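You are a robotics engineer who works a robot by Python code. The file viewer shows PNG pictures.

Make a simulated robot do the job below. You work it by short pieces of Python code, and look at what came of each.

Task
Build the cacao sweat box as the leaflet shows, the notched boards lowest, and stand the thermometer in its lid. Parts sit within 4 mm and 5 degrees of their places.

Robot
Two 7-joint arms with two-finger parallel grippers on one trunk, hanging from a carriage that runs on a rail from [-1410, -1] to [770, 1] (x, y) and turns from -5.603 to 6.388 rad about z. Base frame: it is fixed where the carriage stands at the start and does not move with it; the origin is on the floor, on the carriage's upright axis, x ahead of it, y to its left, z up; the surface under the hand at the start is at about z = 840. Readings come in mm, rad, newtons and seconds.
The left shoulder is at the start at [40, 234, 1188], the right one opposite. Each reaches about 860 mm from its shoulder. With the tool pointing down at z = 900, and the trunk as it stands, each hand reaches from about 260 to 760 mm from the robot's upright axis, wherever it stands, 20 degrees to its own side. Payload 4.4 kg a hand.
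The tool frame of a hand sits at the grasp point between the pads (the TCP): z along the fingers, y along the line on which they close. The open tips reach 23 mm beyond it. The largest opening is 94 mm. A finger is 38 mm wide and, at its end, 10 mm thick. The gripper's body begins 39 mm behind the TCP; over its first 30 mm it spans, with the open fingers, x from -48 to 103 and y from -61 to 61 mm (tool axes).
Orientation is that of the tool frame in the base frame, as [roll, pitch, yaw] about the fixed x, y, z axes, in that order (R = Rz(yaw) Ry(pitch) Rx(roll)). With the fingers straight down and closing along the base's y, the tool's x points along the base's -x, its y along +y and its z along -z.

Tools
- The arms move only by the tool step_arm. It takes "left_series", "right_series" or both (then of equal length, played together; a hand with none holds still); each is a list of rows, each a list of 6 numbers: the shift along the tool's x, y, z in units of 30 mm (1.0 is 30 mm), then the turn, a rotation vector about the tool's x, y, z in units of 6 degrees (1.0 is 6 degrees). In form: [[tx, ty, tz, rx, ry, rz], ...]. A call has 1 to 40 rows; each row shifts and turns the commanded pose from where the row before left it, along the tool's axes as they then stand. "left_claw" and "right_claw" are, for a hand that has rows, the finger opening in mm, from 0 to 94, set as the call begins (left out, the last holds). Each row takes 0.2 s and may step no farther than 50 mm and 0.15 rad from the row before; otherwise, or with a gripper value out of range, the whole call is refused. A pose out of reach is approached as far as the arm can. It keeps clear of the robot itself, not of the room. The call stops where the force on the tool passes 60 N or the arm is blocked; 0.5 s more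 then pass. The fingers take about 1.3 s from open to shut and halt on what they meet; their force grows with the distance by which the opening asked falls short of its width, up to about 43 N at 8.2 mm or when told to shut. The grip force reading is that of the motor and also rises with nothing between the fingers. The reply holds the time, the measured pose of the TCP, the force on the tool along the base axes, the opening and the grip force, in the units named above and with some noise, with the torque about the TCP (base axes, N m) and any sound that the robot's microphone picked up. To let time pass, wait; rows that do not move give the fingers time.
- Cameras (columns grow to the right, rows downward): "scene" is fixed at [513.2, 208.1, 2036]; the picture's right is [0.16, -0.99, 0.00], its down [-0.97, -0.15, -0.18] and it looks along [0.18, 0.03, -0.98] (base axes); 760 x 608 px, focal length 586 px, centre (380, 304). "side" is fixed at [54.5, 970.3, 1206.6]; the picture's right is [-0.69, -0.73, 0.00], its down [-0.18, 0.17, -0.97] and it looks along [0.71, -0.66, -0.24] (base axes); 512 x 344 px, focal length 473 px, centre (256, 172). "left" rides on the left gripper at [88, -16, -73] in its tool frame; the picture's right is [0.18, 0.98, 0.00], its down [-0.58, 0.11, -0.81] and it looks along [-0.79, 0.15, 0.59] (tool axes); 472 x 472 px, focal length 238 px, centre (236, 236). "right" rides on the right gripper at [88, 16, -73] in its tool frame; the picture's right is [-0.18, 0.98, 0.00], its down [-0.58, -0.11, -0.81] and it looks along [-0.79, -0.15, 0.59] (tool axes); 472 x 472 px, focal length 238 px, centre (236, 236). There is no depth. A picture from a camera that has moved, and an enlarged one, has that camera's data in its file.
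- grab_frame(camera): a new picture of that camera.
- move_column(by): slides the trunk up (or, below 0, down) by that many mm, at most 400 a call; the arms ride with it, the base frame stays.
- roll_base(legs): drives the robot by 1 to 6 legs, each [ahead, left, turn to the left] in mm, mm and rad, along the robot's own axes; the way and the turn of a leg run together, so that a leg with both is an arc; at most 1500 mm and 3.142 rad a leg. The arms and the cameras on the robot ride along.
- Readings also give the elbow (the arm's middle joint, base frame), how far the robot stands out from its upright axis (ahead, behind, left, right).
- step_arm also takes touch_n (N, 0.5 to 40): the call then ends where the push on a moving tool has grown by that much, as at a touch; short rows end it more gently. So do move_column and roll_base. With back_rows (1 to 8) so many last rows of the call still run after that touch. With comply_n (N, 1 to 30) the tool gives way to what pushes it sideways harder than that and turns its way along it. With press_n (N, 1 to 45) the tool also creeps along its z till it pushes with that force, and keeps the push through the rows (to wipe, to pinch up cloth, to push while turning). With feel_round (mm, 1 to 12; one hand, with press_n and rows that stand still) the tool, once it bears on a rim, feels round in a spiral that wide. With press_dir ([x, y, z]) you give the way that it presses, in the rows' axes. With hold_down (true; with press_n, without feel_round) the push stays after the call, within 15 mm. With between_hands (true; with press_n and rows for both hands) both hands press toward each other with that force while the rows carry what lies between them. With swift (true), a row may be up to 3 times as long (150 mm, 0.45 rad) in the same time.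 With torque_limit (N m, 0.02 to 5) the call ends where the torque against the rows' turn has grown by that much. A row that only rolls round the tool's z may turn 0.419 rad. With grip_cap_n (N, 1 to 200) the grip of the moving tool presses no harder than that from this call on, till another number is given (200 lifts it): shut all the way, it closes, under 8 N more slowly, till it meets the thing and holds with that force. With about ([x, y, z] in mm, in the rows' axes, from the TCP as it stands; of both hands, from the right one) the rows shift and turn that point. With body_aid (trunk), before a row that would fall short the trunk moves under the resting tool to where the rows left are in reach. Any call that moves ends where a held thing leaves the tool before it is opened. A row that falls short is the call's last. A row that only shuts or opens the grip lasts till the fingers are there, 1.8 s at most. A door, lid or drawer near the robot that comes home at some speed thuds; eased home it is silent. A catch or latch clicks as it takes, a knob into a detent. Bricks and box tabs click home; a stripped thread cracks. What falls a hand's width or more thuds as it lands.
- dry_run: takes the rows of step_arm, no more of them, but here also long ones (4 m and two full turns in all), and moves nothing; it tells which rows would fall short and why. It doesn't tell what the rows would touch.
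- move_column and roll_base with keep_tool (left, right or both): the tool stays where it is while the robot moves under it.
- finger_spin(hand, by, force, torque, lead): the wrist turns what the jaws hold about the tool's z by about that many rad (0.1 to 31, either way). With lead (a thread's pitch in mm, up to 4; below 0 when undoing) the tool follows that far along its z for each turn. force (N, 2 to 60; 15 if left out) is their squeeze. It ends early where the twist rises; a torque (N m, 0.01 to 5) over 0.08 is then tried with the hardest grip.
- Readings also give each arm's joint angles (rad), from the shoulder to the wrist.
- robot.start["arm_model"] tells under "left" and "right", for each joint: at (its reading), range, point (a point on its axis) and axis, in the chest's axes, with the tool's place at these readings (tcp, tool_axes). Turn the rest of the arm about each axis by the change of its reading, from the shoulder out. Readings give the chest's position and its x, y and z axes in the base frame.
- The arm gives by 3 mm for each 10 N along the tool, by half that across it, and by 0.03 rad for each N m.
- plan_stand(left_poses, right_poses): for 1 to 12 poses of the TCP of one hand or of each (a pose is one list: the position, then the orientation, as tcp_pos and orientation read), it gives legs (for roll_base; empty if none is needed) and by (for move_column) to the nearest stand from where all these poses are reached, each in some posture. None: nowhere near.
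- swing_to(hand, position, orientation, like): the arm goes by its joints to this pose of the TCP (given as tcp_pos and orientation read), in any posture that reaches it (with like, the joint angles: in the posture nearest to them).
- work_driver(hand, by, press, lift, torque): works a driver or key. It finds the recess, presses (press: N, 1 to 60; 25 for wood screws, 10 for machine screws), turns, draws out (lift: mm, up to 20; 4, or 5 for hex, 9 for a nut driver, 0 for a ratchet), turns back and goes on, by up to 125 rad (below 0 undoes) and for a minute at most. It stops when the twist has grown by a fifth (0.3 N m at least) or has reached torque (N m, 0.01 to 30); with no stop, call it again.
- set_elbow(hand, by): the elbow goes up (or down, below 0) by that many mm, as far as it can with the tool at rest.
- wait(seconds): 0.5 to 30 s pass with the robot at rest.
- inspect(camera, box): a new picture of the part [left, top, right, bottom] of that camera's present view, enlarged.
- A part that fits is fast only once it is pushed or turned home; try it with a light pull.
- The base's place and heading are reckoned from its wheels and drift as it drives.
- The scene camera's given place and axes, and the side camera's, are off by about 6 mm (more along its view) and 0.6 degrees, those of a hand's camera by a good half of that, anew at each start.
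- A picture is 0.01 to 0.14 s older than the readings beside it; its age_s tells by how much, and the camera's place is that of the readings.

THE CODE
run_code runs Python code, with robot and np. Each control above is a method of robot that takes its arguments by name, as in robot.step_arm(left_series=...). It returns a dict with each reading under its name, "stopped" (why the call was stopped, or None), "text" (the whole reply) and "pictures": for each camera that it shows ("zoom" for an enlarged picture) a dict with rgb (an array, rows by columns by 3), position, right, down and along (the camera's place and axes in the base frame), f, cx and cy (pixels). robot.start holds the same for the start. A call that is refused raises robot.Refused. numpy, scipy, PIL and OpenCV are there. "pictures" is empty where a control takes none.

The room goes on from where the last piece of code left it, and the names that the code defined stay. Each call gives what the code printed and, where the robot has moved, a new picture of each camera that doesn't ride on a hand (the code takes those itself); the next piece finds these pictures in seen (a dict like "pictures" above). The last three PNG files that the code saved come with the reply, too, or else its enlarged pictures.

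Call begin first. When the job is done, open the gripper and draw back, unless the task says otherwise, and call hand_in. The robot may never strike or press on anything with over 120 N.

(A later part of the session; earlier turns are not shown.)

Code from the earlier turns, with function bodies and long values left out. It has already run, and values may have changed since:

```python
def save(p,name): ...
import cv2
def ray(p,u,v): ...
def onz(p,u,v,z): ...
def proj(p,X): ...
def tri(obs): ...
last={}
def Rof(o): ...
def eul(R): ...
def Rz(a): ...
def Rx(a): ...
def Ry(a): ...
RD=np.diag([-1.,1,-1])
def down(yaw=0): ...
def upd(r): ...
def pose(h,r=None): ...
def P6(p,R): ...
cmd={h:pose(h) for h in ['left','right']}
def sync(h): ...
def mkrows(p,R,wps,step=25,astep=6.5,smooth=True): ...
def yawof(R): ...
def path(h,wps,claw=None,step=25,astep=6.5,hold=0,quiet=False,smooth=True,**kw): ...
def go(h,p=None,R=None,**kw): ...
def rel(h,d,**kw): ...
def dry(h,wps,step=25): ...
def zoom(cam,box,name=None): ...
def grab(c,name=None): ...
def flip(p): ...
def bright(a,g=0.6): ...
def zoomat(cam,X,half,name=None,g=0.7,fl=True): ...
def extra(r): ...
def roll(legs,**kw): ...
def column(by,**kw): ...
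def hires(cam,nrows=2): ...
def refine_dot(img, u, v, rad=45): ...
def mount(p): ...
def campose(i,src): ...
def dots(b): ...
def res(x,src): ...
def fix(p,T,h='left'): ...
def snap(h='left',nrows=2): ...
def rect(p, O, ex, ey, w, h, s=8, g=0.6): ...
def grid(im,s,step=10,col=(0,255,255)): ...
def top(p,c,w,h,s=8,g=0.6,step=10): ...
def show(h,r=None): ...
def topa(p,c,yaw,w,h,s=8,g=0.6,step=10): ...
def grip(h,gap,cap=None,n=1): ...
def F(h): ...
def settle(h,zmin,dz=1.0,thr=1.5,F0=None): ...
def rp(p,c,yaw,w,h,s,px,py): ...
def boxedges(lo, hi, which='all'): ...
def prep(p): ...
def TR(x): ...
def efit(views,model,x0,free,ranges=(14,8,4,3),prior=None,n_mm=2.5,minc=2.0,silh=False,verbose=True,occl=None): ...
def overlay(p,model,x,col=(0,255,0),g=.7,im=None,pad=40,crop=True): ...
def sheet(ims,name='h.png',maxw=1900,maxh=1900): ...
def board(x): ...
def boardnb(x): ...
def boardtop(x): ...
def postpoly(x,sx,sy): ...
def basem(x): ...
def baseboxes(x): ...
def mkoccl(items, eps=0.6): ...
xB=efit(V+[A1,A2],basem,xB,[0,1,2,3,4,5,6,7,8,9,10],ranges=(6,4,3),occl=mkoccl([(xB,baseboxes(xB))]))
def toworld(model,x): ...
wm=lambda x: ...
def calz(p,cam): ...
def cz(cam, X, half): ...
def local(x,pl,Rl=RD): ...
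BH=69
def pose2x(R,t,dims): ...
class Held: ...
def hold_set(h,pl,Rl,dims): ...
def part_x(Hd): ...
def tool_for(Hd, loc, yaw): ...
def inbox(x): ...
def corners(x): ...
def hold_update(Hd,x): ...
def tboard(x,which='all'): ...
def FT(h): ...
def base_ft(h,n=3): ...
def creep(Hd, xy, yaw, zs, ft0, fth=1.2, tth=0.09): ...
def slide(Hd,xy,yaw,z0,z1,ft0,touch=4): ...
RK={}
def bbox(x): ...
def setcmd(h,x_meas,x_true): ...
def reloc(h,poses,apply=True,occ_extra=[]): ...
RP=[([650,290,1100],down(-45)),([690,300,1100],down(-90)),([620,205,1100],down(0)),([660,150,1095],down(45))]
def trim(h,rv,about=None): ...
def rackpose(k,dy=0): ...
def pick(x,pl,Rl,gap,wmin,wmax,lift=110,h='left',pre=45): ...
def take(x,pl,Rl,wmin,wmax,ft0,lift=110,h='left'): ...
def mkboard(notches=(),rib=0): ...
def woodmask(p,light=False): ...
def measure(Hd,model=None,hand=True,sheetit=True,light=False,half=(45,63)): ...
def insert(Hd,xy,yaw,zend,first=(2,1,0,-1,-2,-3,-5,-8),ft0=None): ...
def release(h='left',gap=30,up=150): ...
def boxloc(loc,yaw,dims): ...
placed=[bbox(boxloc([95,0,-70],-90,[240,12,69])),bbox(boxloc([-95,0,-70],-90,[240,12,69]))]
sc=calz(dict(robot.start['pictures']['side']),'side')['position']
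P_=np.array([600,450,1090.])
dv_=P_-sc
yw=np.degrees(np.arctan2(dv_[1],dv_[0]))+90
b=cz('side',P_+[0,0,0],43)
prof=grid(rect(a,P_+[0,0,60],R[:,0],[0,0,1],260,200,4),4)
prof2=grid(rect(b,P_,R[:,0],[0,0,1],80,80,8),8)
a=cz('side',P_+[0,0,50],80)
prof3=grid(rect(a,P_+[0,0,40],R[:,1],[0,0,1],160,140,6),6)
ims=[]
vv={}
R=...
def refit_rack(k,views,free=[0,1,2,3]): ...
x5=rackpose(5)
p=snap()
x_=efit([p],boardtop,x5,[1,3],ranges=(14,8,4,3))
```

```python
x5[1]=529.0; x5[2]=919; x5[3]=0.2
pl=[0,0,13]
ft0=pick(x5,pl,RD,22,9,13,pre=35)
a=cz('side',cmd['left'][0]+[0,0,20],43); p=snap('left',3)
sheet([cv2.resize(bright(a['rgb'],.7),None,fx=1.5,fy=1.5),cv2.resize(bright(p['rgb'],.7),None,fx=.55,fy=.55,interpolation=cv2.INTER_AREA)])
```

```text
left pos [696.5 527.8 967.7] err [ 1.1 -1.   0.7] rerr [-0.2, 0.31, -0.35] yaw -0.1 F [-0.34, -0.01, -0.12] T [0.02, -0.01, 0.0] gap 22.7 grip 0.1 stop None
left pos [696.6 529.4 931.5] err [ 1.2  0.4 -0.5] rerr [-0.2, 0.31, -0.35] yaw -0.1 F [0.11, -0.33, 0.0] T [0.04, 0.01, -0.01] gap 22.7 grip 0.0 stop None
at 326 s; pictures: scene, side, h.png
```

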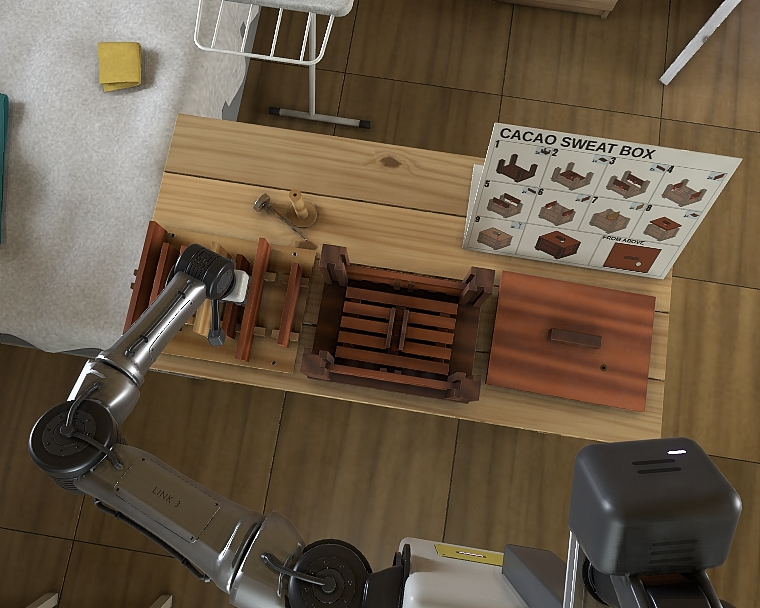

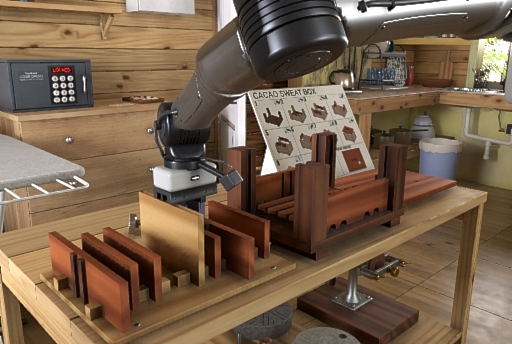

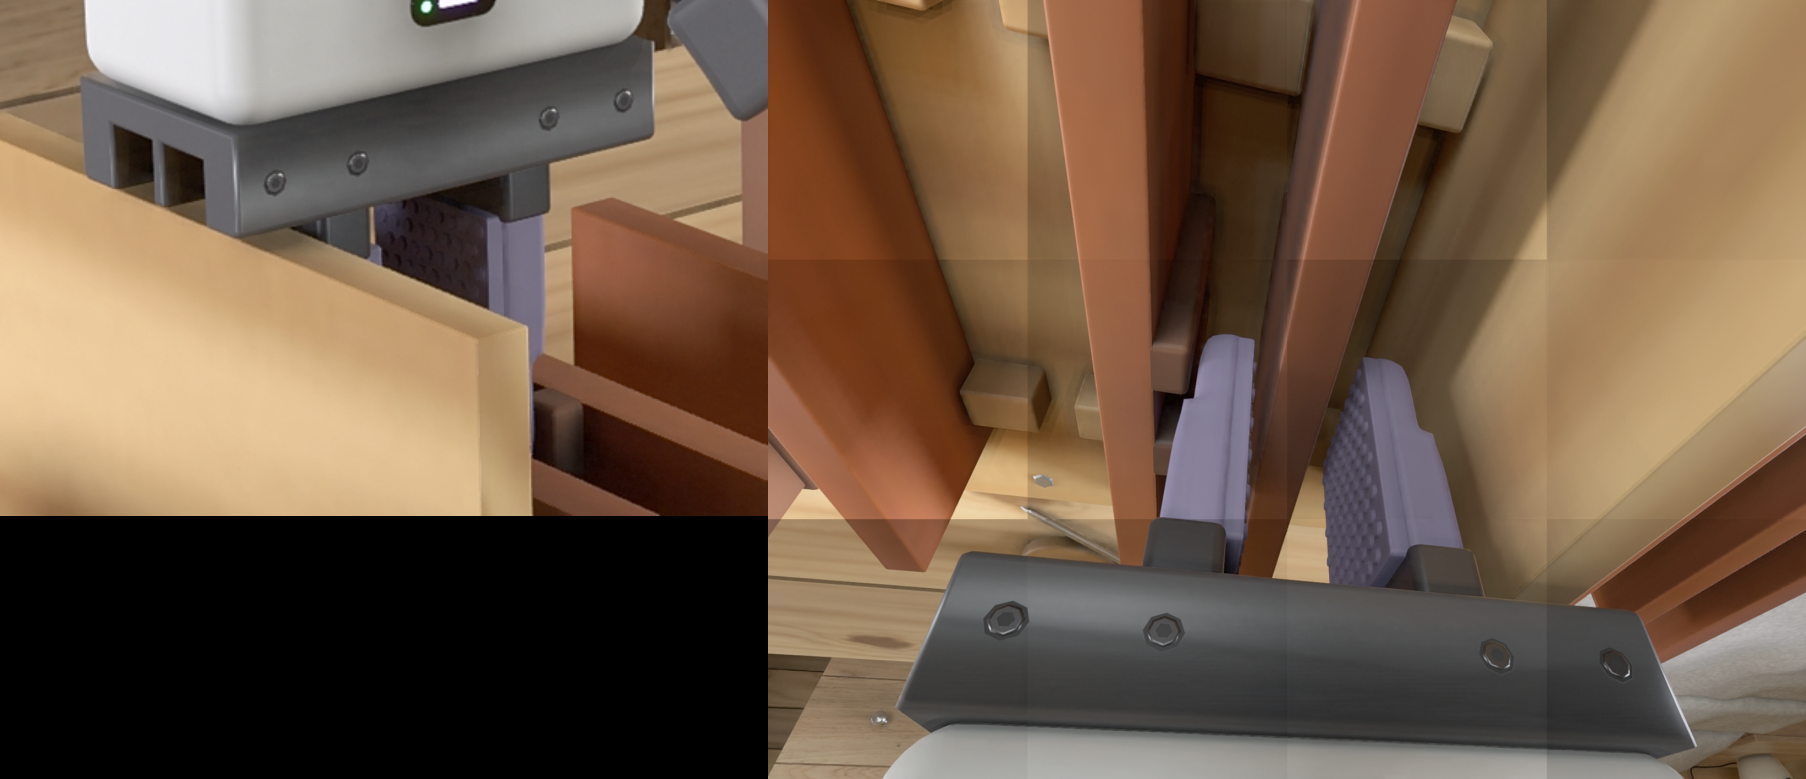

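```python
H3=take(x5,pl,RD,9,13,ft0,lift=130)
if H3 is not None and not last['stopped']:
    del RK[5]
    H3.model=mkboard(((20,50),),0)
    hov=tool_for(H3,[0,-134.5,BH+10],0)
    wps=[([695,529,1125],down(0)),(hov[0]+[0,0,20],hov[1]),hov]
    d=dry('left',wps+[tool_for(H3,[0,-134.5,-70],0)])
    if 'every row' in d['text']:
        path('left',wps,step=22,hold=2)
        xh,xm=measure(H3)
print(last['left_joint angles'],last['left_elbow'])
```

```text
left pos [696.7 529.4 931.6] err [ 1.3  0.4 -0.4] rerr [-0.2, 0.31, -0.35] yaw -0.1 F [-0.31, -0.11, 0.03] T [-0.02, 0.01, 0.0] gap 10.8 grip 43.2 stop None
ft after grip [-0.35, -0.32, -0.22, -0.04, 0.02, 0.0]
left pos [695.4 528.5 956.3] err [ 0.  -0.4 -0.7] rerr [-0.2, 0.31, -0.35] yaw -0.1 F [-0.27, 0.36, -0.41] T [-0.01, -0.04, -0.02] gap 10.8 grip 43.5 stop None
left pos [ 695.6  529.4 1061.2] err [ 0.2  0.8 -0.8] rerr [-0.2, 0.31, -0.35] yaw -0.1 F [-0.2, 0.06, -0.88] T [0.0, -0.01, -0.01] gap 10.8 grip 43.1 stop None
18 rows: every row is in reach
left pos [ 681.7   67.  1108.5] err [1.2 0.8 2.4] rerr [-0.27, 0.2, -0.31] yaw -0.2 F [0.12, 0.12, -1.46] T [0.0, -0.02, 0.03] gap 10.8 grip 43.0 stop None
fit [679.47, 67.49, 1094.01, 0.12, -0.04, 0.17, 160.2, 11.8, 69.0] n 493 med px 0.46 [(164, 0.51), (128, 0.77), (143, 0.29), (58, 0.54)]
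expected [-0.0, -134.5, 79.0, 0.0, 0.0, -0.0] 
hand cam [-0.0, -134.06, 79.07, -0.02, -0.0, -0.68] 
fixed    [-1.07, -133.24, 79.88, 0.01, -0.07, -0.01] 
bottom ends (fixed) [[-81.09, -133.26, 10.78], [79.11, -133.24, 10.98]] (hand) [[-80.1, -134.85, 10.08], [80.1, -134.91, 10.08]]
[1.477, 0.513, -1.511, 2.056, 1.511, -1.62, 1.538] [639.3, 392.2, 1254.9]
at 340 s; pictures: scene, side, h.png
```

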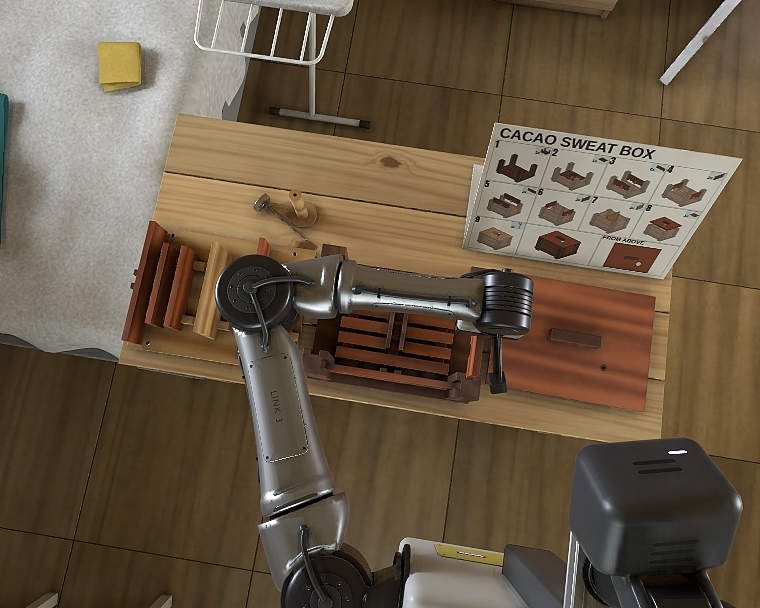

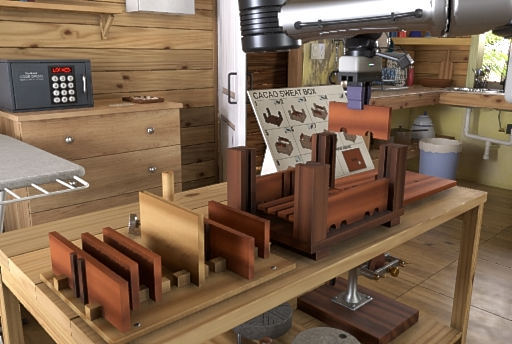

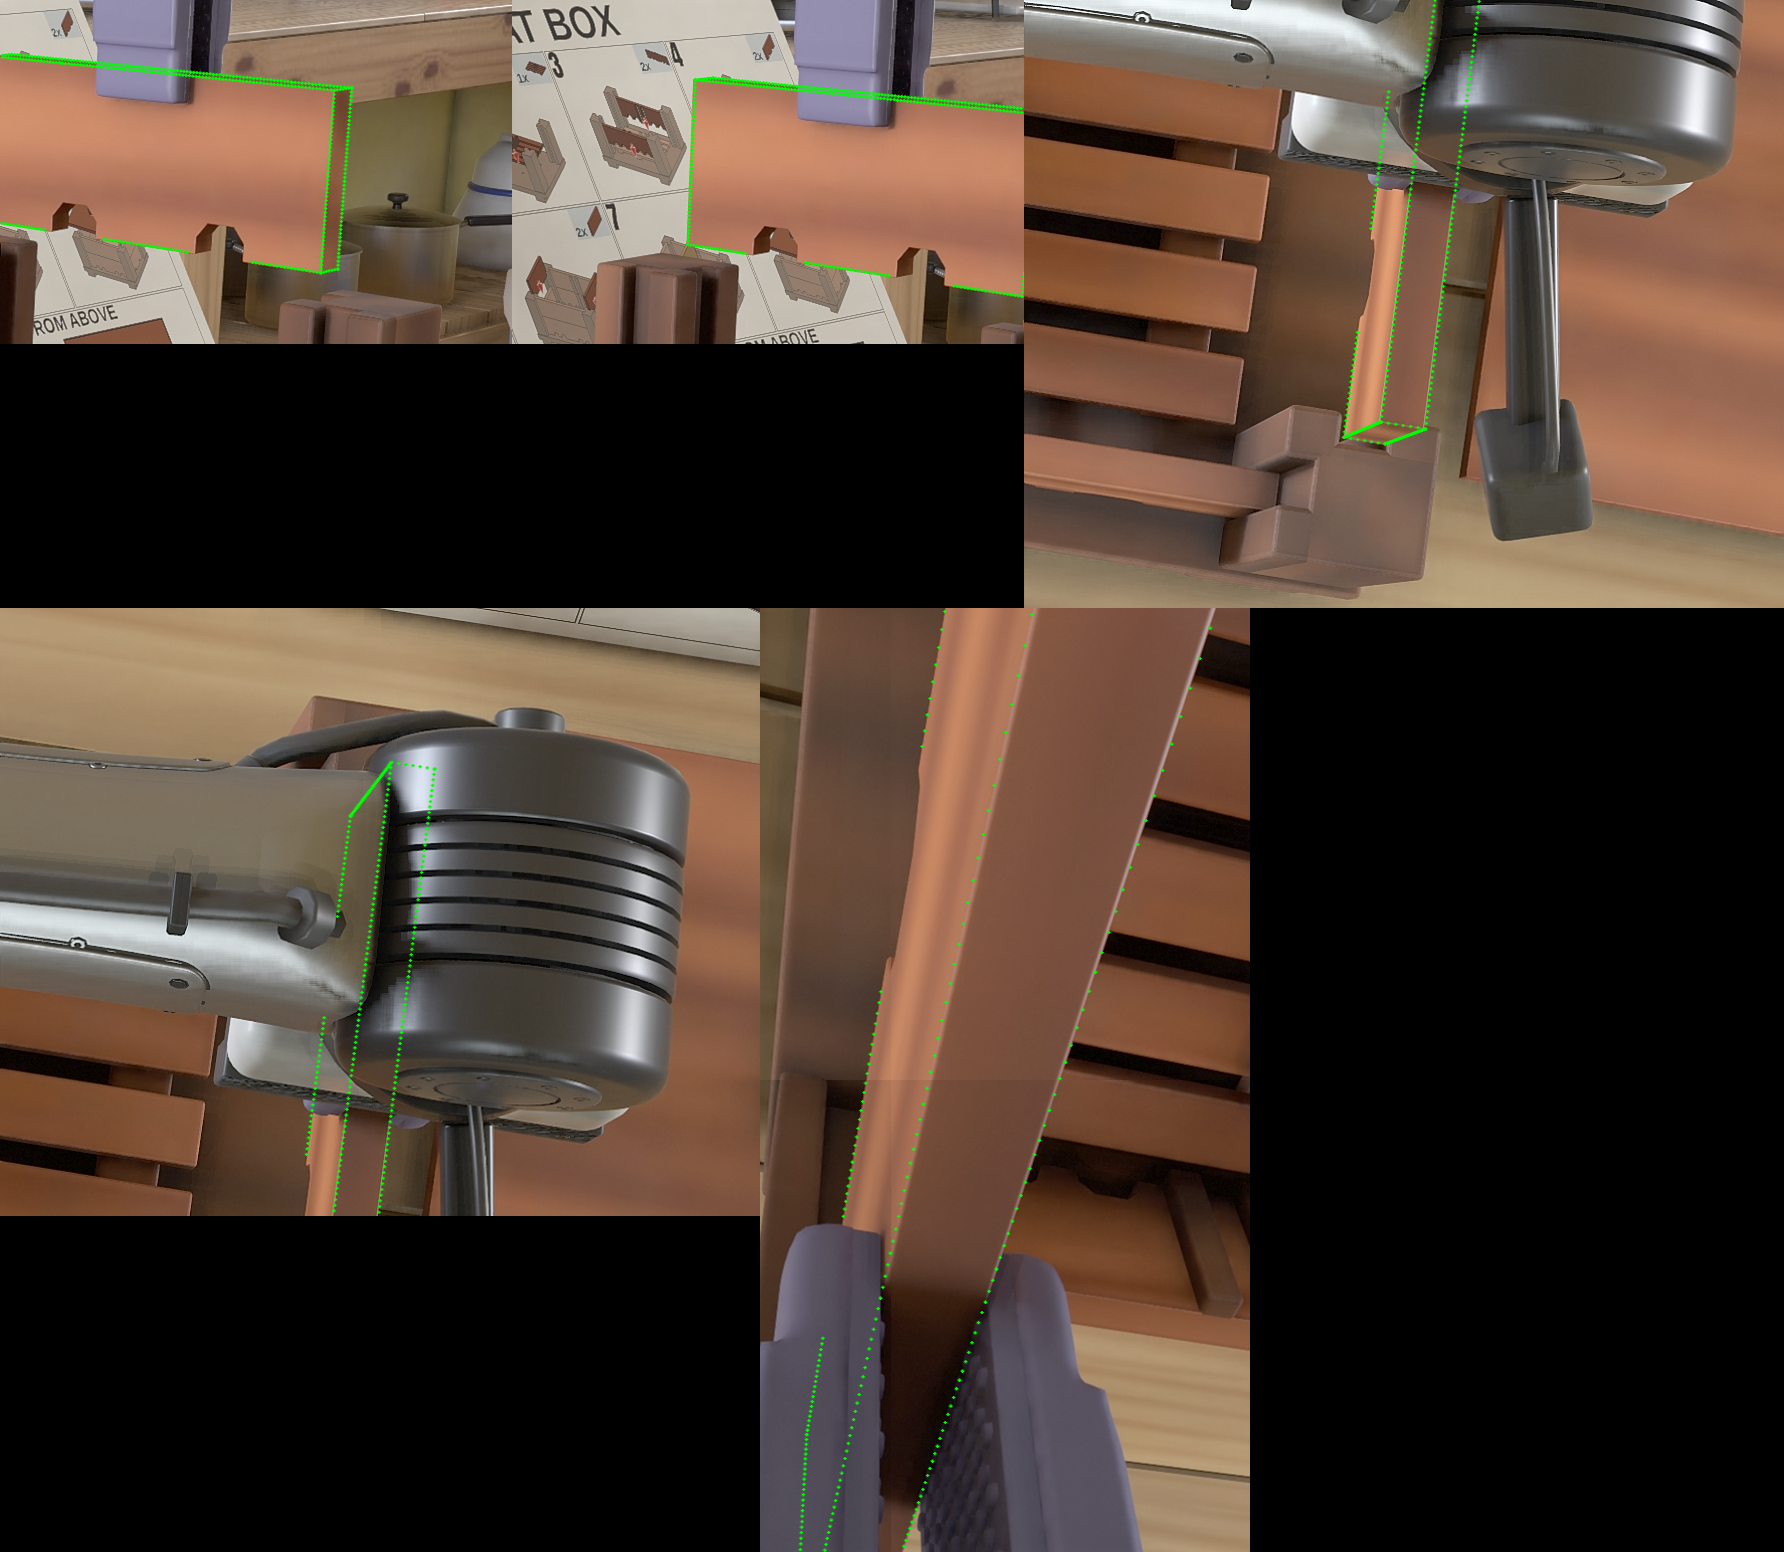

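```python
def blend(xm,xh,w=0.7):
    x=xm.copy(); R,t=TR(xm); n=R[:,1]
    x[:3]+=(1-w)*n*(n@(xh[:3]-xm[:3])); x[3]=w*xm[3]+(1-w)*xh[3]; x[5]=w*xm[5]+(1-w)*xh[5]; return x
hold_update(H3,blend(xm,xh))
ok=insert(H3,[0,-134.5],0,-139)
a=cz('side',[680,100,970],80); sheet([bright(a['rgb'],.7)])
```

```text
left pos [ 680.4   64.9 1100.1] err [-1.2 -0.3  0.9] rerr [-0.3, 0.3, -0.2] yaw -0.1 F [0.1, 0.02, -1.22] T [-0.04, -0.02, 0.03] gap 10.8 grip 43.3 stop None
  zb 2.0 [0.3, 0.0, 0.0] [0.04, 0.0, -0.01]
  zb 1.0 [0.0, 0.1, 0.6] [0.01, 0.0, 0.01]
  zb 0.0 [-0.2, 0.3, 0.0] [0.01, 0.01, -0.02]
  zb -1.0 [-0.3, -0.3, 0.1] [-0.04, 0.01, -0.0]
  zb -2.0 [0.2, -0.1, 0.1] [0.02, 0.0, 0.01]
  zb -3.0 [0.1, -0.2, -0.3] [0.02, 0.03, 0.01]
  zb -5.0 [-0.1, -0.0, 0.1] [-0.01, 0.0, -0.03]
  zb -8.0 [-0.1, -0.2, 0.2] [-0.0, 0.02, 0.01]
  zb -38.0 [-0.0, -0.8, 0.0] [-0.02, 0.01, 0.01]
  zb -68.0 [-0.3, -0.7, 0.1] [-0.03, 0.0, 0.01]
  zb -98.0 [0.3, -2.5, 0.6] [-0.06, 0.06, 0.04]
   extra: {'stopped in row 3 (left hand)': "the force on the tool changed by as much as was asked; the commanded pose now lies on the row's line, as far along as the tool got"}
left pos [681.   67.1 996.7] err [-0.6  1.5 29.5] rerr [-0.02, 0.24, -0.02] yaw 0.1 F [0.3, 0.0, -0.9] T [-0.03, 0.0, 0.01] gap 10.8 grip 43.2 stop stopped in row 3 (left hand): the force on the tool changed by as much as was asked; the commanded pose now lies on the row's line, as far along as the tool got
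!! resync
  zb -128.0 [0.2, -0.0, -0.1] [-0.03, 0.01, -0.01]
BLOCKED
at 359 s; pictures: scene, side, h.png
```

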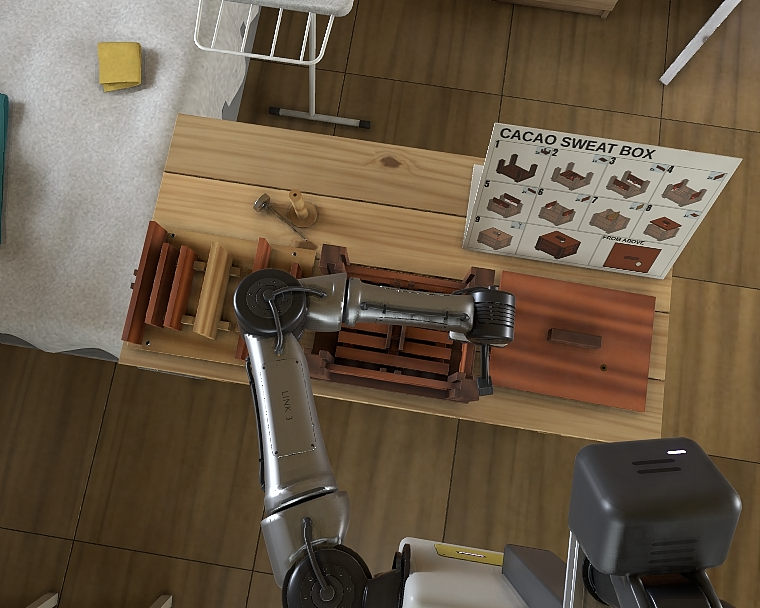

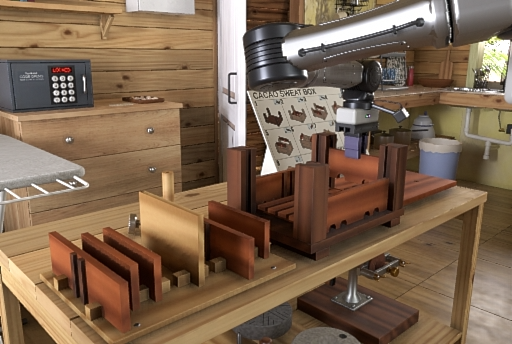

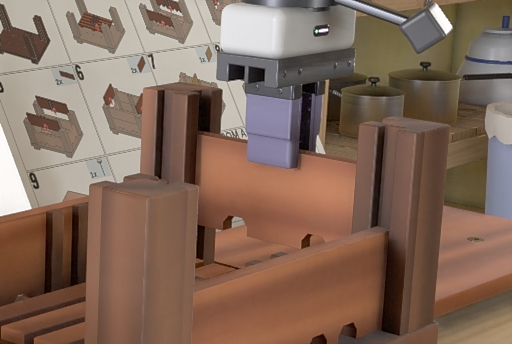

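```python
def checkbase(show_=False):
    vs=[woodmask(cz('side',p,50),True) for p in [(775,335,970),(585,335,950),(585,66,960)]]+[woodmask(cz('scene',p,63),True) for p in [(585,335,990),(585,66,990),(775,66,990),(775,335,990)]]
    x=efit(vs,basem,xB,[0,1,3],ranges=(8,5,3),occl=mkoccl([(xB,baseboxes(xB))]+placed),verbose=False)
    print('base shift',np.round((x-xB)[[0,1,3]],2).tolist())
    if show_: sheet([overlay(p,basem,xB,crop=False) for p in vs])
    return x
checkbase()
cmd['left']=(cmd['left'][0],tool_for(H3,[0,-134.5,0],0)[1])
xh,xm=measure(H3)
p=H3.hv
x=efit([p],basem,xB,[0,1],ranges=(12,8,5,3),occl=mkoccl([(xB,baseboxes(xB)),bbox(part_x(H3))]+placed)); print(x-xB)
```

```text
base shift [0.13, 0.08, -0.03]
fit [681.72, 66.92, 981.51, 0.12, -0.18, 0.57, 160.2, 11.8, 69.0] n 136 med px 0.27 [(24, 0.24), (24, 0.19), (55, 0.27), (33, 0.33)]
expected [-0.57, -132.87, -29.54, 0.0, 0.0, -0.0] 
hand cam [-0.57, -133.21, -30.11, -0.06, -0.0, -0.47] 
fixed    [1.24, -134.17, -32.61, 0.01, -0.21, 0.39] 
bottom ends (fixed) [[-78.6, -133.72, -101.91], [81.6, -133.69, -101.32]] (hand) [[-80.67, -133.69, -99.11], [79.53, -133.86, -99.11]]
fit [679.45, 201.05, 1014.54, 0.11, 0.03, 0.18, 94.9, 134.54, 21.38, 7.2, 8.86, 139.6] n 102 med px 1.09 [(102, 1.09)]
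[-0.8  0.1  0.   0.   0.   0.   0.   0.   0.   0.   0.   0. ]
at 360 s; pictures: scene, side, h.png
```

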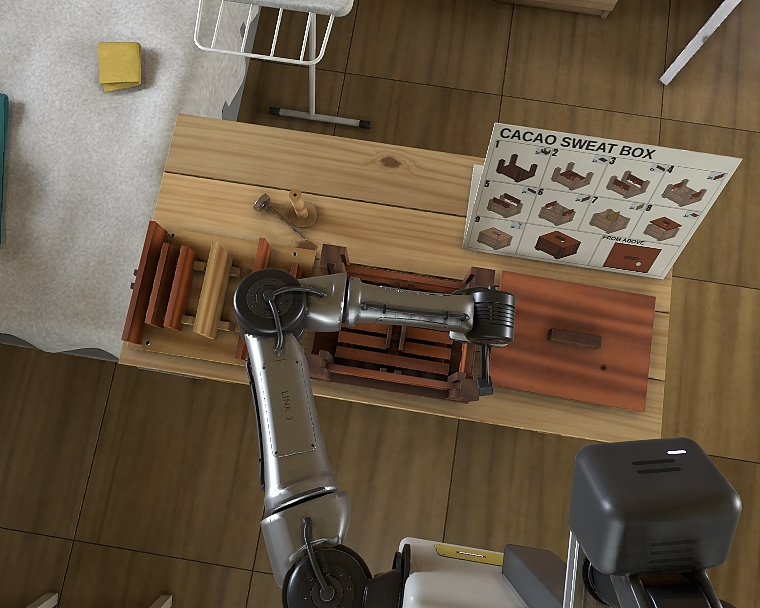

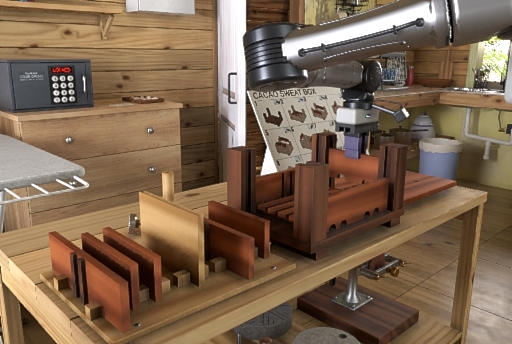

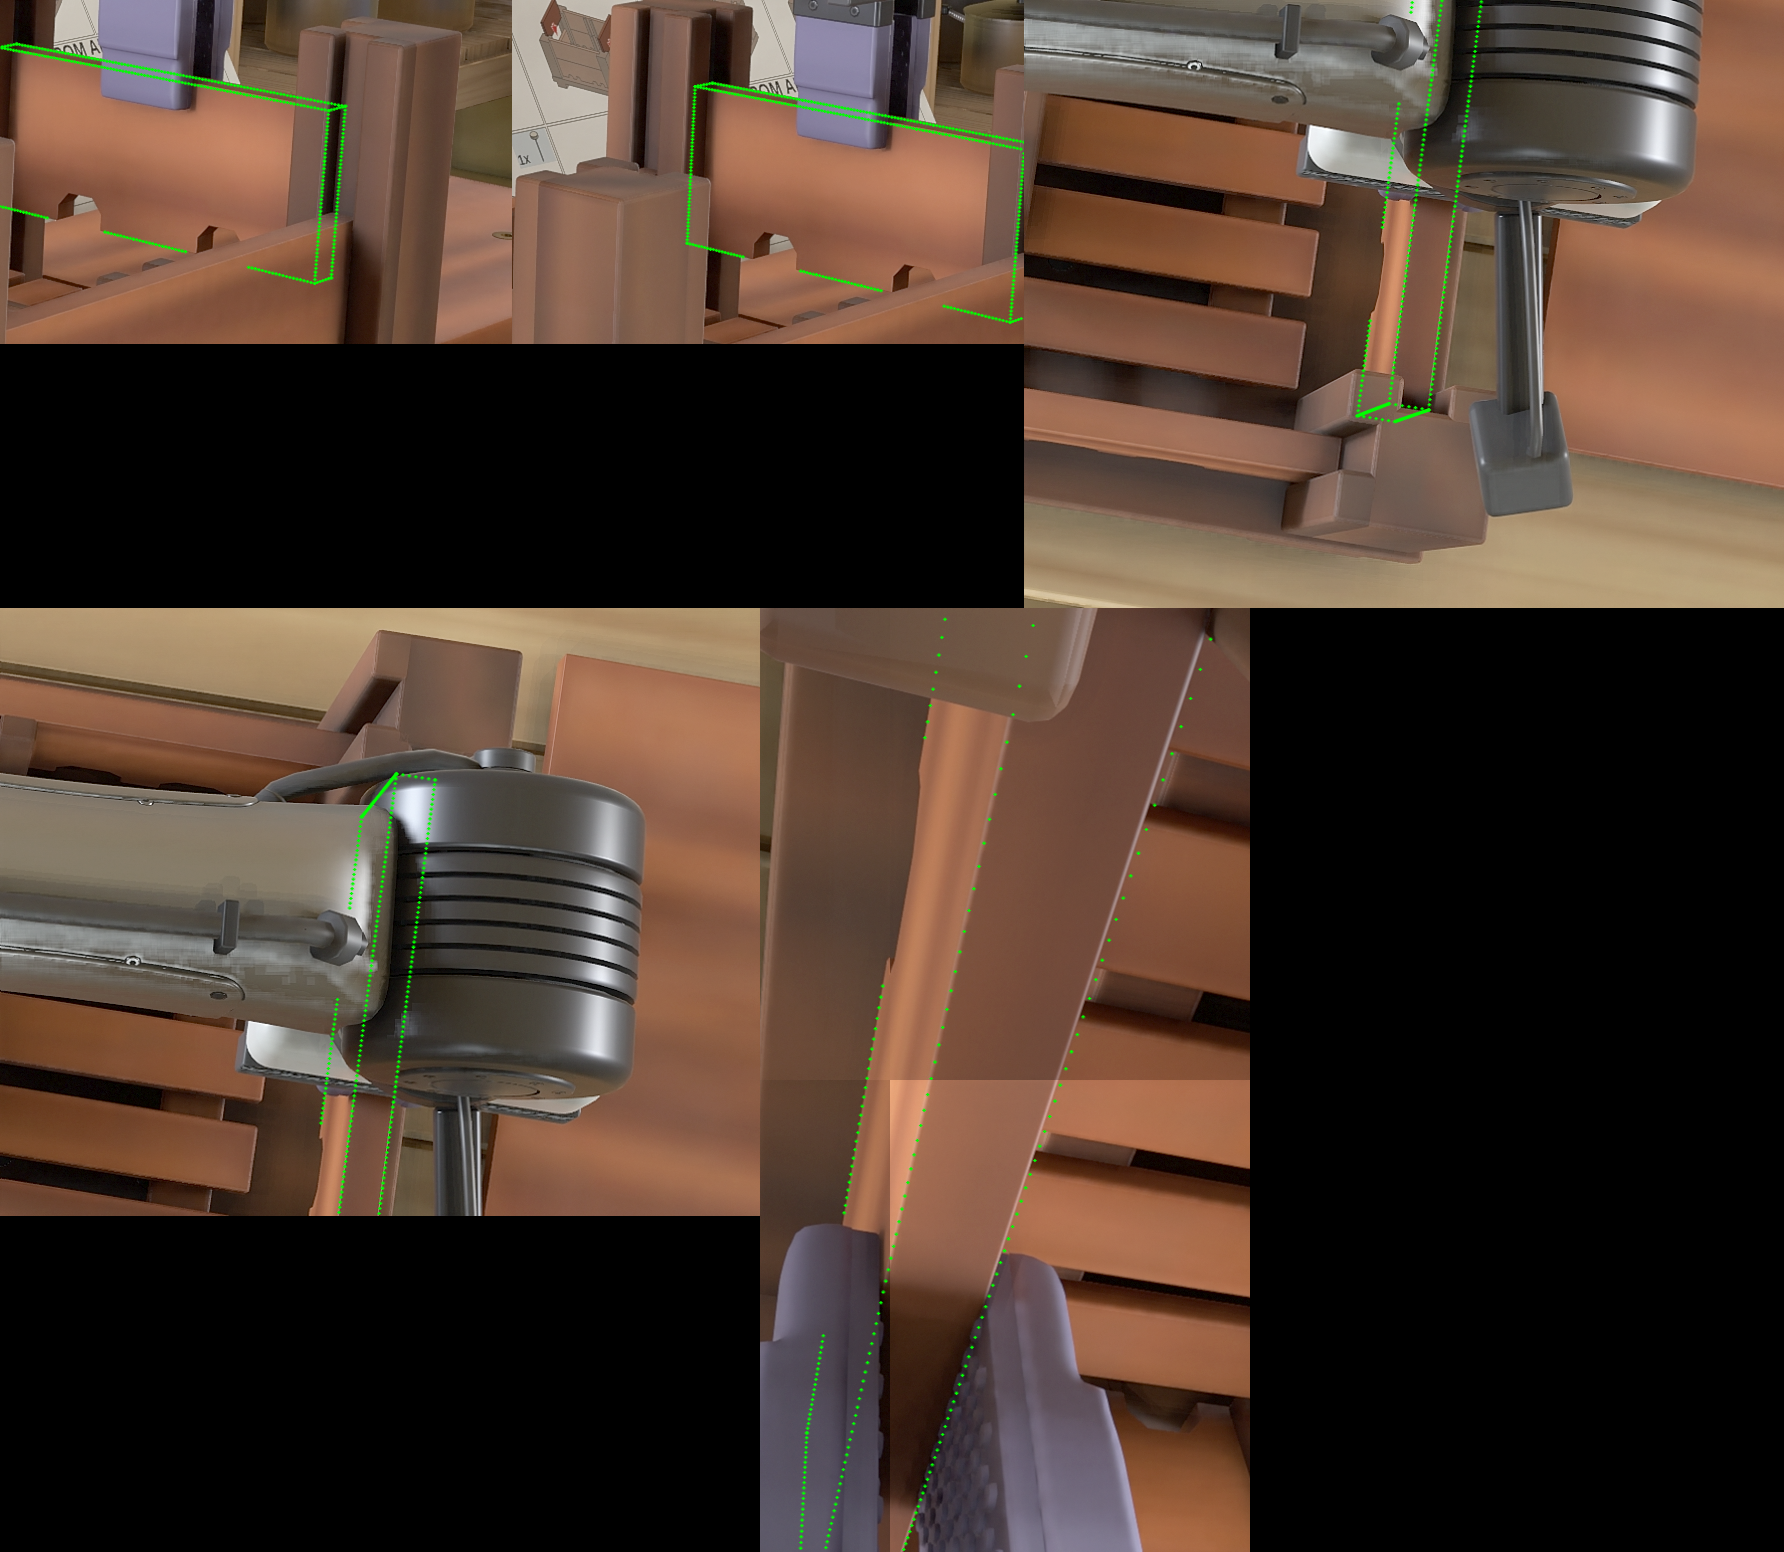

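```python
cmd['left']=(cmd['left'][0]+[0.9,-0.85,-1.5],cmd['left'][1])
def slide(Hd,xy,yaw,z0,z1,ft0,touch=7,dz=10):
    z=z0
    while z>z1:
        z=max(z1,z-dz)
        r=go(Hd.h,*tool_for(Hd,[xy[0],xy[1],z+Hd.dims[2]],yaw),hold=3,quiet=True,step=5,touch_n=touch)
        d=FT(Hd.h)-ft0
        lat=np.hypot(d[0],d[1])
        if lat>0.8 or d[2]>0.8 or z==z1: print('  zb %.1f'%z,np.round(d[:3],1).tolist(),np.round(d[3:],2).tolist(),np.round(xy,2).tolist())
        if r['stopped'] or d[2]>2.5 or lat>5: return False
        if lat>0.8:
            s=d[:2]/lat*(0.25+0.15*lat); xy[0]+=s[0]; xy[1]+=s[1]
    return True
xy=[0,-134.6]
go('left',*tool_for(H3,[*xy,-31],0),hold=3)
if slide(H3,xy,0,-100,-134,H3.ft0,dz=6):
    zc=creep(H3,xy,0,np.arange(-136,-146,-1.),H3.ft0,fth=1.3,tth=0.35); print('seated',zc)
a=cz('side',[680,100,970],80); sheet([bright(a['rgb'],.7)])
```

```text
left pos [681.   67.  996.7] err [-0.6  1.6  1.5] rerr [-0.02, 0.24, -0.02] yaw 0.1 F [0.18, -0.37, -0.93] T [-0.04, -0.01, 0.01] gap 10.8 grip 42.8 stop None
  zb -134.0 [-0.5, 0.0, -0.2] [-0.03, -0.01, -0.01] [0.0, -134.6]
  zb -136.0 [-0.0, 0.3, -0.1] [-0.0, 0.03, -0.02]
  zb -137.0 [-0.2, 0.1, -0.2] [-0.03, 0.03, -0.0]
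  zb -138.0 [-0.0, -0.0, -0.0] [0.02, 0.02, -0.02]
  zb -139.0 [-0.0, 0.1, 2.5] [-0.02, -0.02, -0.0]
seated -139.0
at 372 s; pictures: scene, side, h.png
```

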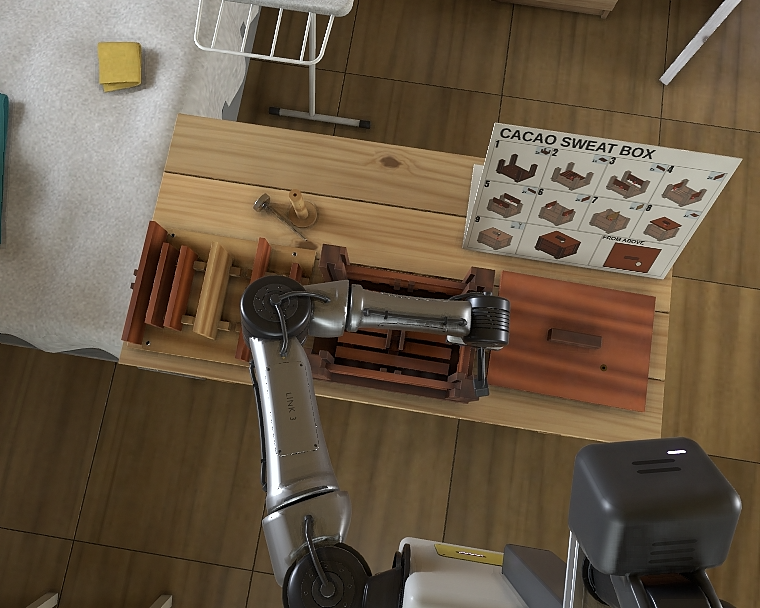

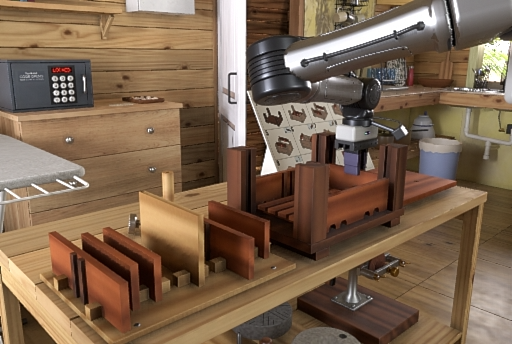

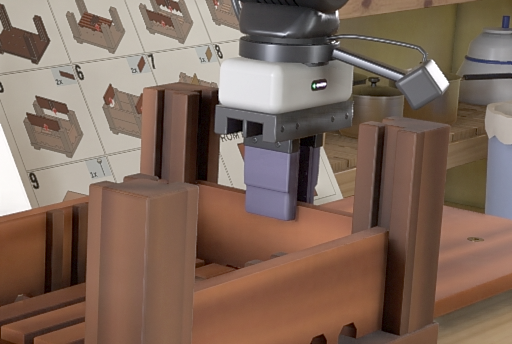

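```python
release(up=140)
placed.append(bbox(boxloc([0,-134.5,-70],0,[160,12,69])))
def reloc(h,poses,apply=True,free=[0,1,2]):
    vs=[]
    for p_,R_ in poses:
        go(h,p_,R_,hold=2,claw=94); vs.append(snap(h))
    occ=mkoccl([(xB,baseboxes(xB))]+placed)
    x=efit(vs,basem,xB,free,ranges=(16,10,6,4,3),occl=occ,prior=[(3,xB[3],.1),(4,xB[4],.1),(5,xB[5],.1)])
    x6=efit(vs,basem,x,range(6),ranges=(5,4,3),occl=occ,verbose=False)
    print('delta',np.round(x[:6]-xB[:6],2).tolist(),'free6',np.round(x6[:6]-xB[:6],2).tolist())
    if apply: setcmd(h,x,xB)
    return vs,x
vs,x=reloc('left',[RP[3],RP[2],RP[1],RP[0]])
go('left',[690,600,1070],down(0)@Ry(10),hold=2); a=snap()
go('left',[690,690,1060],down(0)@Ry(10),hold=2); b=snap()
for k in (1,2,3): refit_rack(k,[a,b])
x2_=rackpose(2)
go('left',*local(x2_,[0,0,75]),claw=22,hold=6)
p=snap(); x_=efit([p],boardtop,x2_,[1,3],ranges=(14,8,4,3)); print(x_-x2_)
sheet([overlay(q,board,x2_) for q in (a,b,p)])
```

```text
left pos [680.9  66.1 956.1] err [-0.7  0.6 -0.1] rerr [-0.02, 0.24, -0.14] yaw -0.0 F [0.35, 0.2, -0.16] T [-0.01, 0.01, 0.0] gap 30.1 grip 0.2 stop None
left pos [681.4  65.6 997.4] err [-0.2  0.1  1.2] rerr [-0.02, 0.13, -0.14] yaw -0.0 F [0.6, 0.2, 0.2] T [0.01, 0.0, 0.02] gap 30.1 grip 0.2 stop None
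left pos [ 681.9   64.4 1097.5] err [ 0.3 -1.1  1.3] rerr [-0.02, 0.3, -0.26] yaw -0.2 F [0.2, 0.0, 0.4] T [0.02, 0.01, -0.01] gap 30.1 grip 0.0 stop None
left pos [ 660.5  150.8 1095.2] err [0.5 0.8 0.2] rerr [-0.15, 0.1, -0.16] yaw 44.8 F [0.17, 0.46, -0.32] T [-0.01, 0.04, 0.0] gap 93.7 grip 0.0 stop None
left pos [ 620.   205.8 1100. ] err [0.  0.8 0. ] rerr [0.15, 0.11, -0.09] yaw -0.1 F [-0.36, -0.09, -0.22] T [-0.03, -0.01, -0.02] gap 93.7 grip 0.2 stop None
left pos [ 690.2  300.4 1099.4] err [ 0.2  0.4 -0.6] rerr [-0.11, 0.21, -0.39] yaw -90.4 F [0.03, 0.0, -0.26] T [0.03, 0.0, 0.0] gap 93.7 grip 0.1 stop None
left pos [ 651.7  291.3 1100.7] err [1.7 1.3 0.7] rerr [-0.1, 0.27, -0.13] yaw -45.1 F [0.08, -0.1, 0.22] T [0.0, 0.03, -0.01] gap 93.7 grip 0.0 stop None
fit [679.37, 199.57, 1013.81, 0.11, 0.03, 0.18, 94.9, 134.54, 21.38, 7.2, 8.86, 139.6] n 1764 med px 1.19 [(533, 1.26), (460, 1.04), (423, 1.21), (348, 1.28)]
delta [-0.87, -1.41, -0.74, 0.0, 0.0, 0.0] free6 [-0.76, -1.31, -0.12, 0.17, -0.18, -0.28]
left pos [ 692.2  599.6 1069.2] err [ 2.2 -0.4 -0.8] rerr [-0.2, 0.26, -0.17] yaw -0.2 F [0.31, 0.12, -0.26] T [-0.02, 0.01, 0.02] gap 93.7 grip 0.1 stop None
left pos [ 690.7  689.8 1058.9] err [ 0.7 -0.2 -1.1] rerr [-0.2, 0.26, -0.17] yaw -0.2 F [-0.11, 0.5, -0.09] T [0.03, 0.01, -0.01] gap 93.7 grip 0.1 stop None
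fit [695.36, 715.55, 918.57, 0.3, 0.03, 0.18, 240.0, 11.8, 69.0] n 333 med px 0.46 [(164, 0.44), (169, 0.48)]
1 delta [-0.49, 0.22, 1.21, 0.19]
fit [694.76, 678.39, 919.45, 0.32, 0.03, 0.18, 160.2, 11.8, 69.0] n 262 med px 0.71 [(131, 0.64), (131, 0.91)]
2 delta [-0.64, -0.01, 1.98, 0.22]
fit [694.88, 641.44, 919.48, 0.26, 0.03, 0.18, 160.2, 11.8, 69.0] n 237 med px 0.58 [(130, 0.52), (107, 0.68)]
3 delta [0.33, 0.32, 0.45, 0.15]
left pos [696.5 676.9 993. ] err [ 1.7 -1.3 -1.4] rerr [-0.03, 0.43, -0.37] yaw -0.3 F [0.09, -0.42, 0.21] T [-0.02, 0.01, -0.02] gap 21.8 grip 0.0 stop None
fit [694.76, 678.11, 919.45, 0.43, 0.03, 0.18, 160.2, 11.8, 69.0] n 96 med px 0.50 [(96, 0.5)]
[ 0.  -0.3  0.   0.3  0.   0.   0.   0.   0. ]
at 401 s; pictures: scene, side, h.png
```

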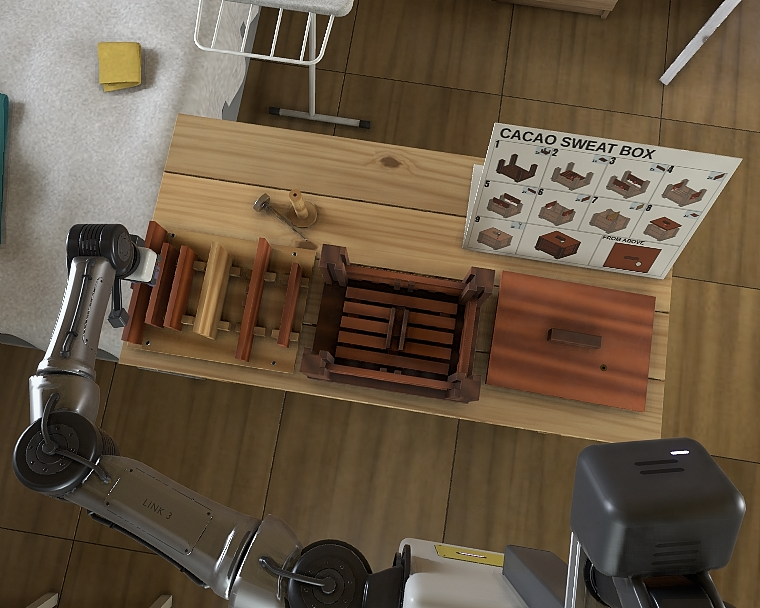

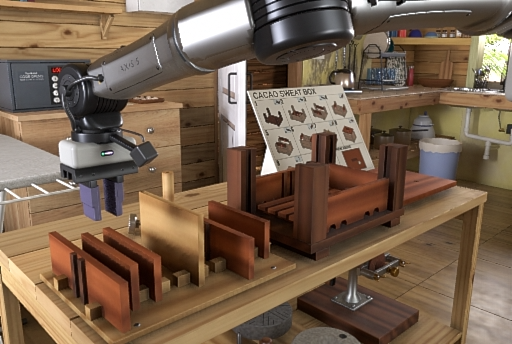

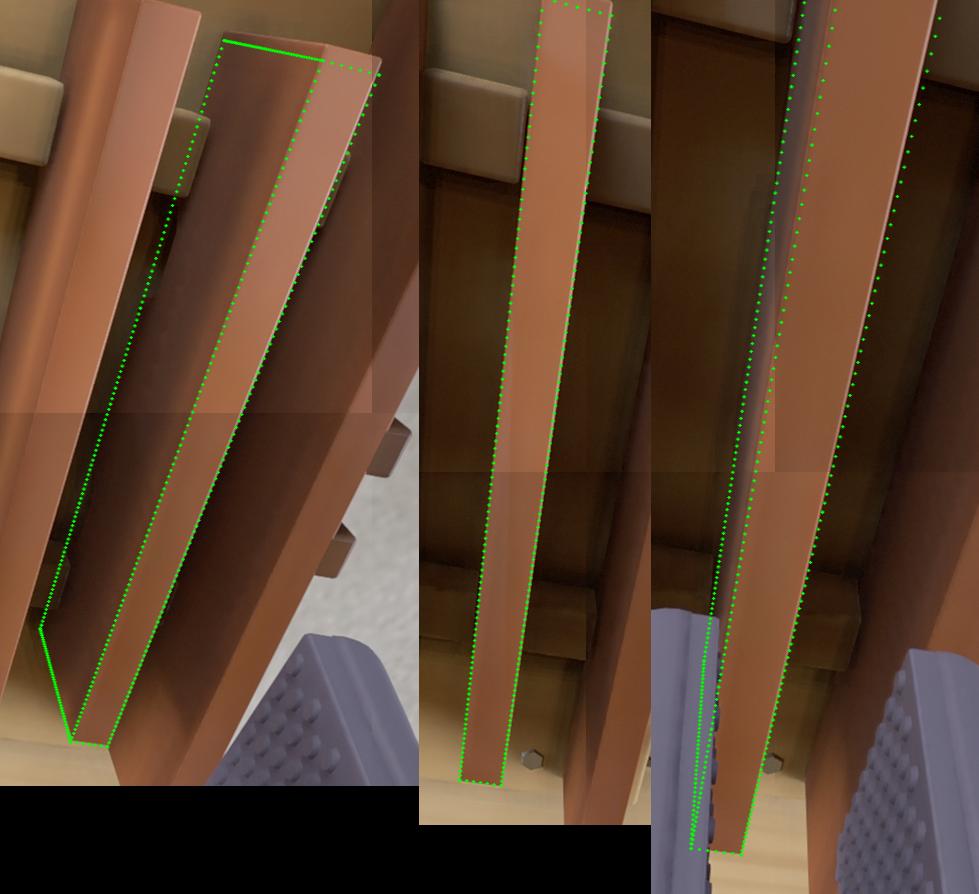

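```python
p0_=cmd['left'][0].copy()
trim('left',[0.18,0.2,-0.13])
dshift=cmd['left'][0]-p0_; print(dshift)
for k in RK: RK[k][:3]+=dshift*(RK[k][1]-201)/(678-201)
x2_=rackpose(2); x2_[1]-=0.3; x2_[0]-=1.2; x2_[2]+=1; x2_[3]=0.25
pl=[0,0,12]
ft0=pick(x2_,pl,RD,22,9,13,pre=35)
if ft0 is not None:
    H4=take(x2_,pl,RD,9,13,ft0,lift=135)
    if H4 is not None and not last['stopped']:
        del RK[2]
        H4.model=mkboard(((21,47),),0)
        hov=tool_for(H4,[0,134.5,BH+10],0)
        wps=[([695,660,1125],down(0)),(hov[0]+[0,0,20],hov[1]),hov]
        d=dry('left',wps+[tool_for(H4,[0,134.5,-70],0)])
        if 'every row' in d['text']:
            path('left',wps,step=22,hold=2)
            xh,xm=measure(H4)
```

```text
[1.  0.  1.4]
left pos [694.1 676.8 967.2] err [-0.5 -1.2 -1.7] rerr [-0.44, 0.02, 0.01] yaw 0.3 F [-0.02, 0.13, 0.14] T [0.03, 0.03, 0.01] gap 21.8 grip 0.1 stop None
left pos [694.8 677.5 931.9] err [ 0.2 -0.6 -2. ] rerr [-0.44, 0.02, 0.01] yaw 0.3 F [0.38, 0.34, -0.11] T [-0.02, -0.01, -0.01] gap 21.8 grip 0.0 stop None
left pos [694.8 677.6 931.9] err [ 0.2 -0.5 -2. ] rerr [-0.44, 0.02, -0.04] yaw 0.2 F [-0.18, 0.07, 0.06] T [0.03, 0.01, -0.02] gap 10.9 grip 42.9 stop None
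ft after grip [-0.18, 0.33, -0.09, 0.06, -0.01, -0.04]
left pos [694.7 676.8 956.5] err [ 0.1 -1.2 -2.4] rerr [-0.44, 0.02, 0.01] yaw 0.3 F [0.32, 0.36, -0.38] T [0.01, -0.02, 0.0] gap 10.9 grip 42.8 stop None
left pos [ 695.5  677.6 1067.3] err [ 0.8 -0.1 -1.6] rerr [-0.44, 0.02, -0.04] yaw 0.2 F [0.01, -0.03, -0.64] T [0.0, 0.01, -0.01] gap 10.9 grip 42.7 stop None
15 rows: every row is in reach
left pos [ 678.6  335.3 1105.5] err [-1.4  0.1 -0.5] rerr [-0.44, 0.14, -0.31] yaw -0.2 F [0.03, -0.08, -1.48] T [0.03, -0.01, -0.02] gap 10.9 grip 42.8 stop None
fit [677.44, 334.37, 1093.76, -0.95, 0.1, 0.15, 160.2, 11.8, 69.0] n 397 med px 0.63 [(187, 0.69), (121, 0.33), (32, 1.02), (57, 0.69)]
expected [0.0, 134.5, 79.0, 0.0, 0.0, -0.0] 
hand cam [-0.0, 134.84, 78.76, -0.05, -0.0, -0.15] 
fixed    [-2.59, 133.64, 78.8, -1.06, 0.06, -0.03] 
bottom ends (fixed) [[-82.76, 135.1, 9.89], [77.42, 132.13, 9.71]] (hand) [[-80.1, 134.73, 9.76], [80.1, 134.59, 9.76]]
at 419 s; pictures: scene, side, h.png
```

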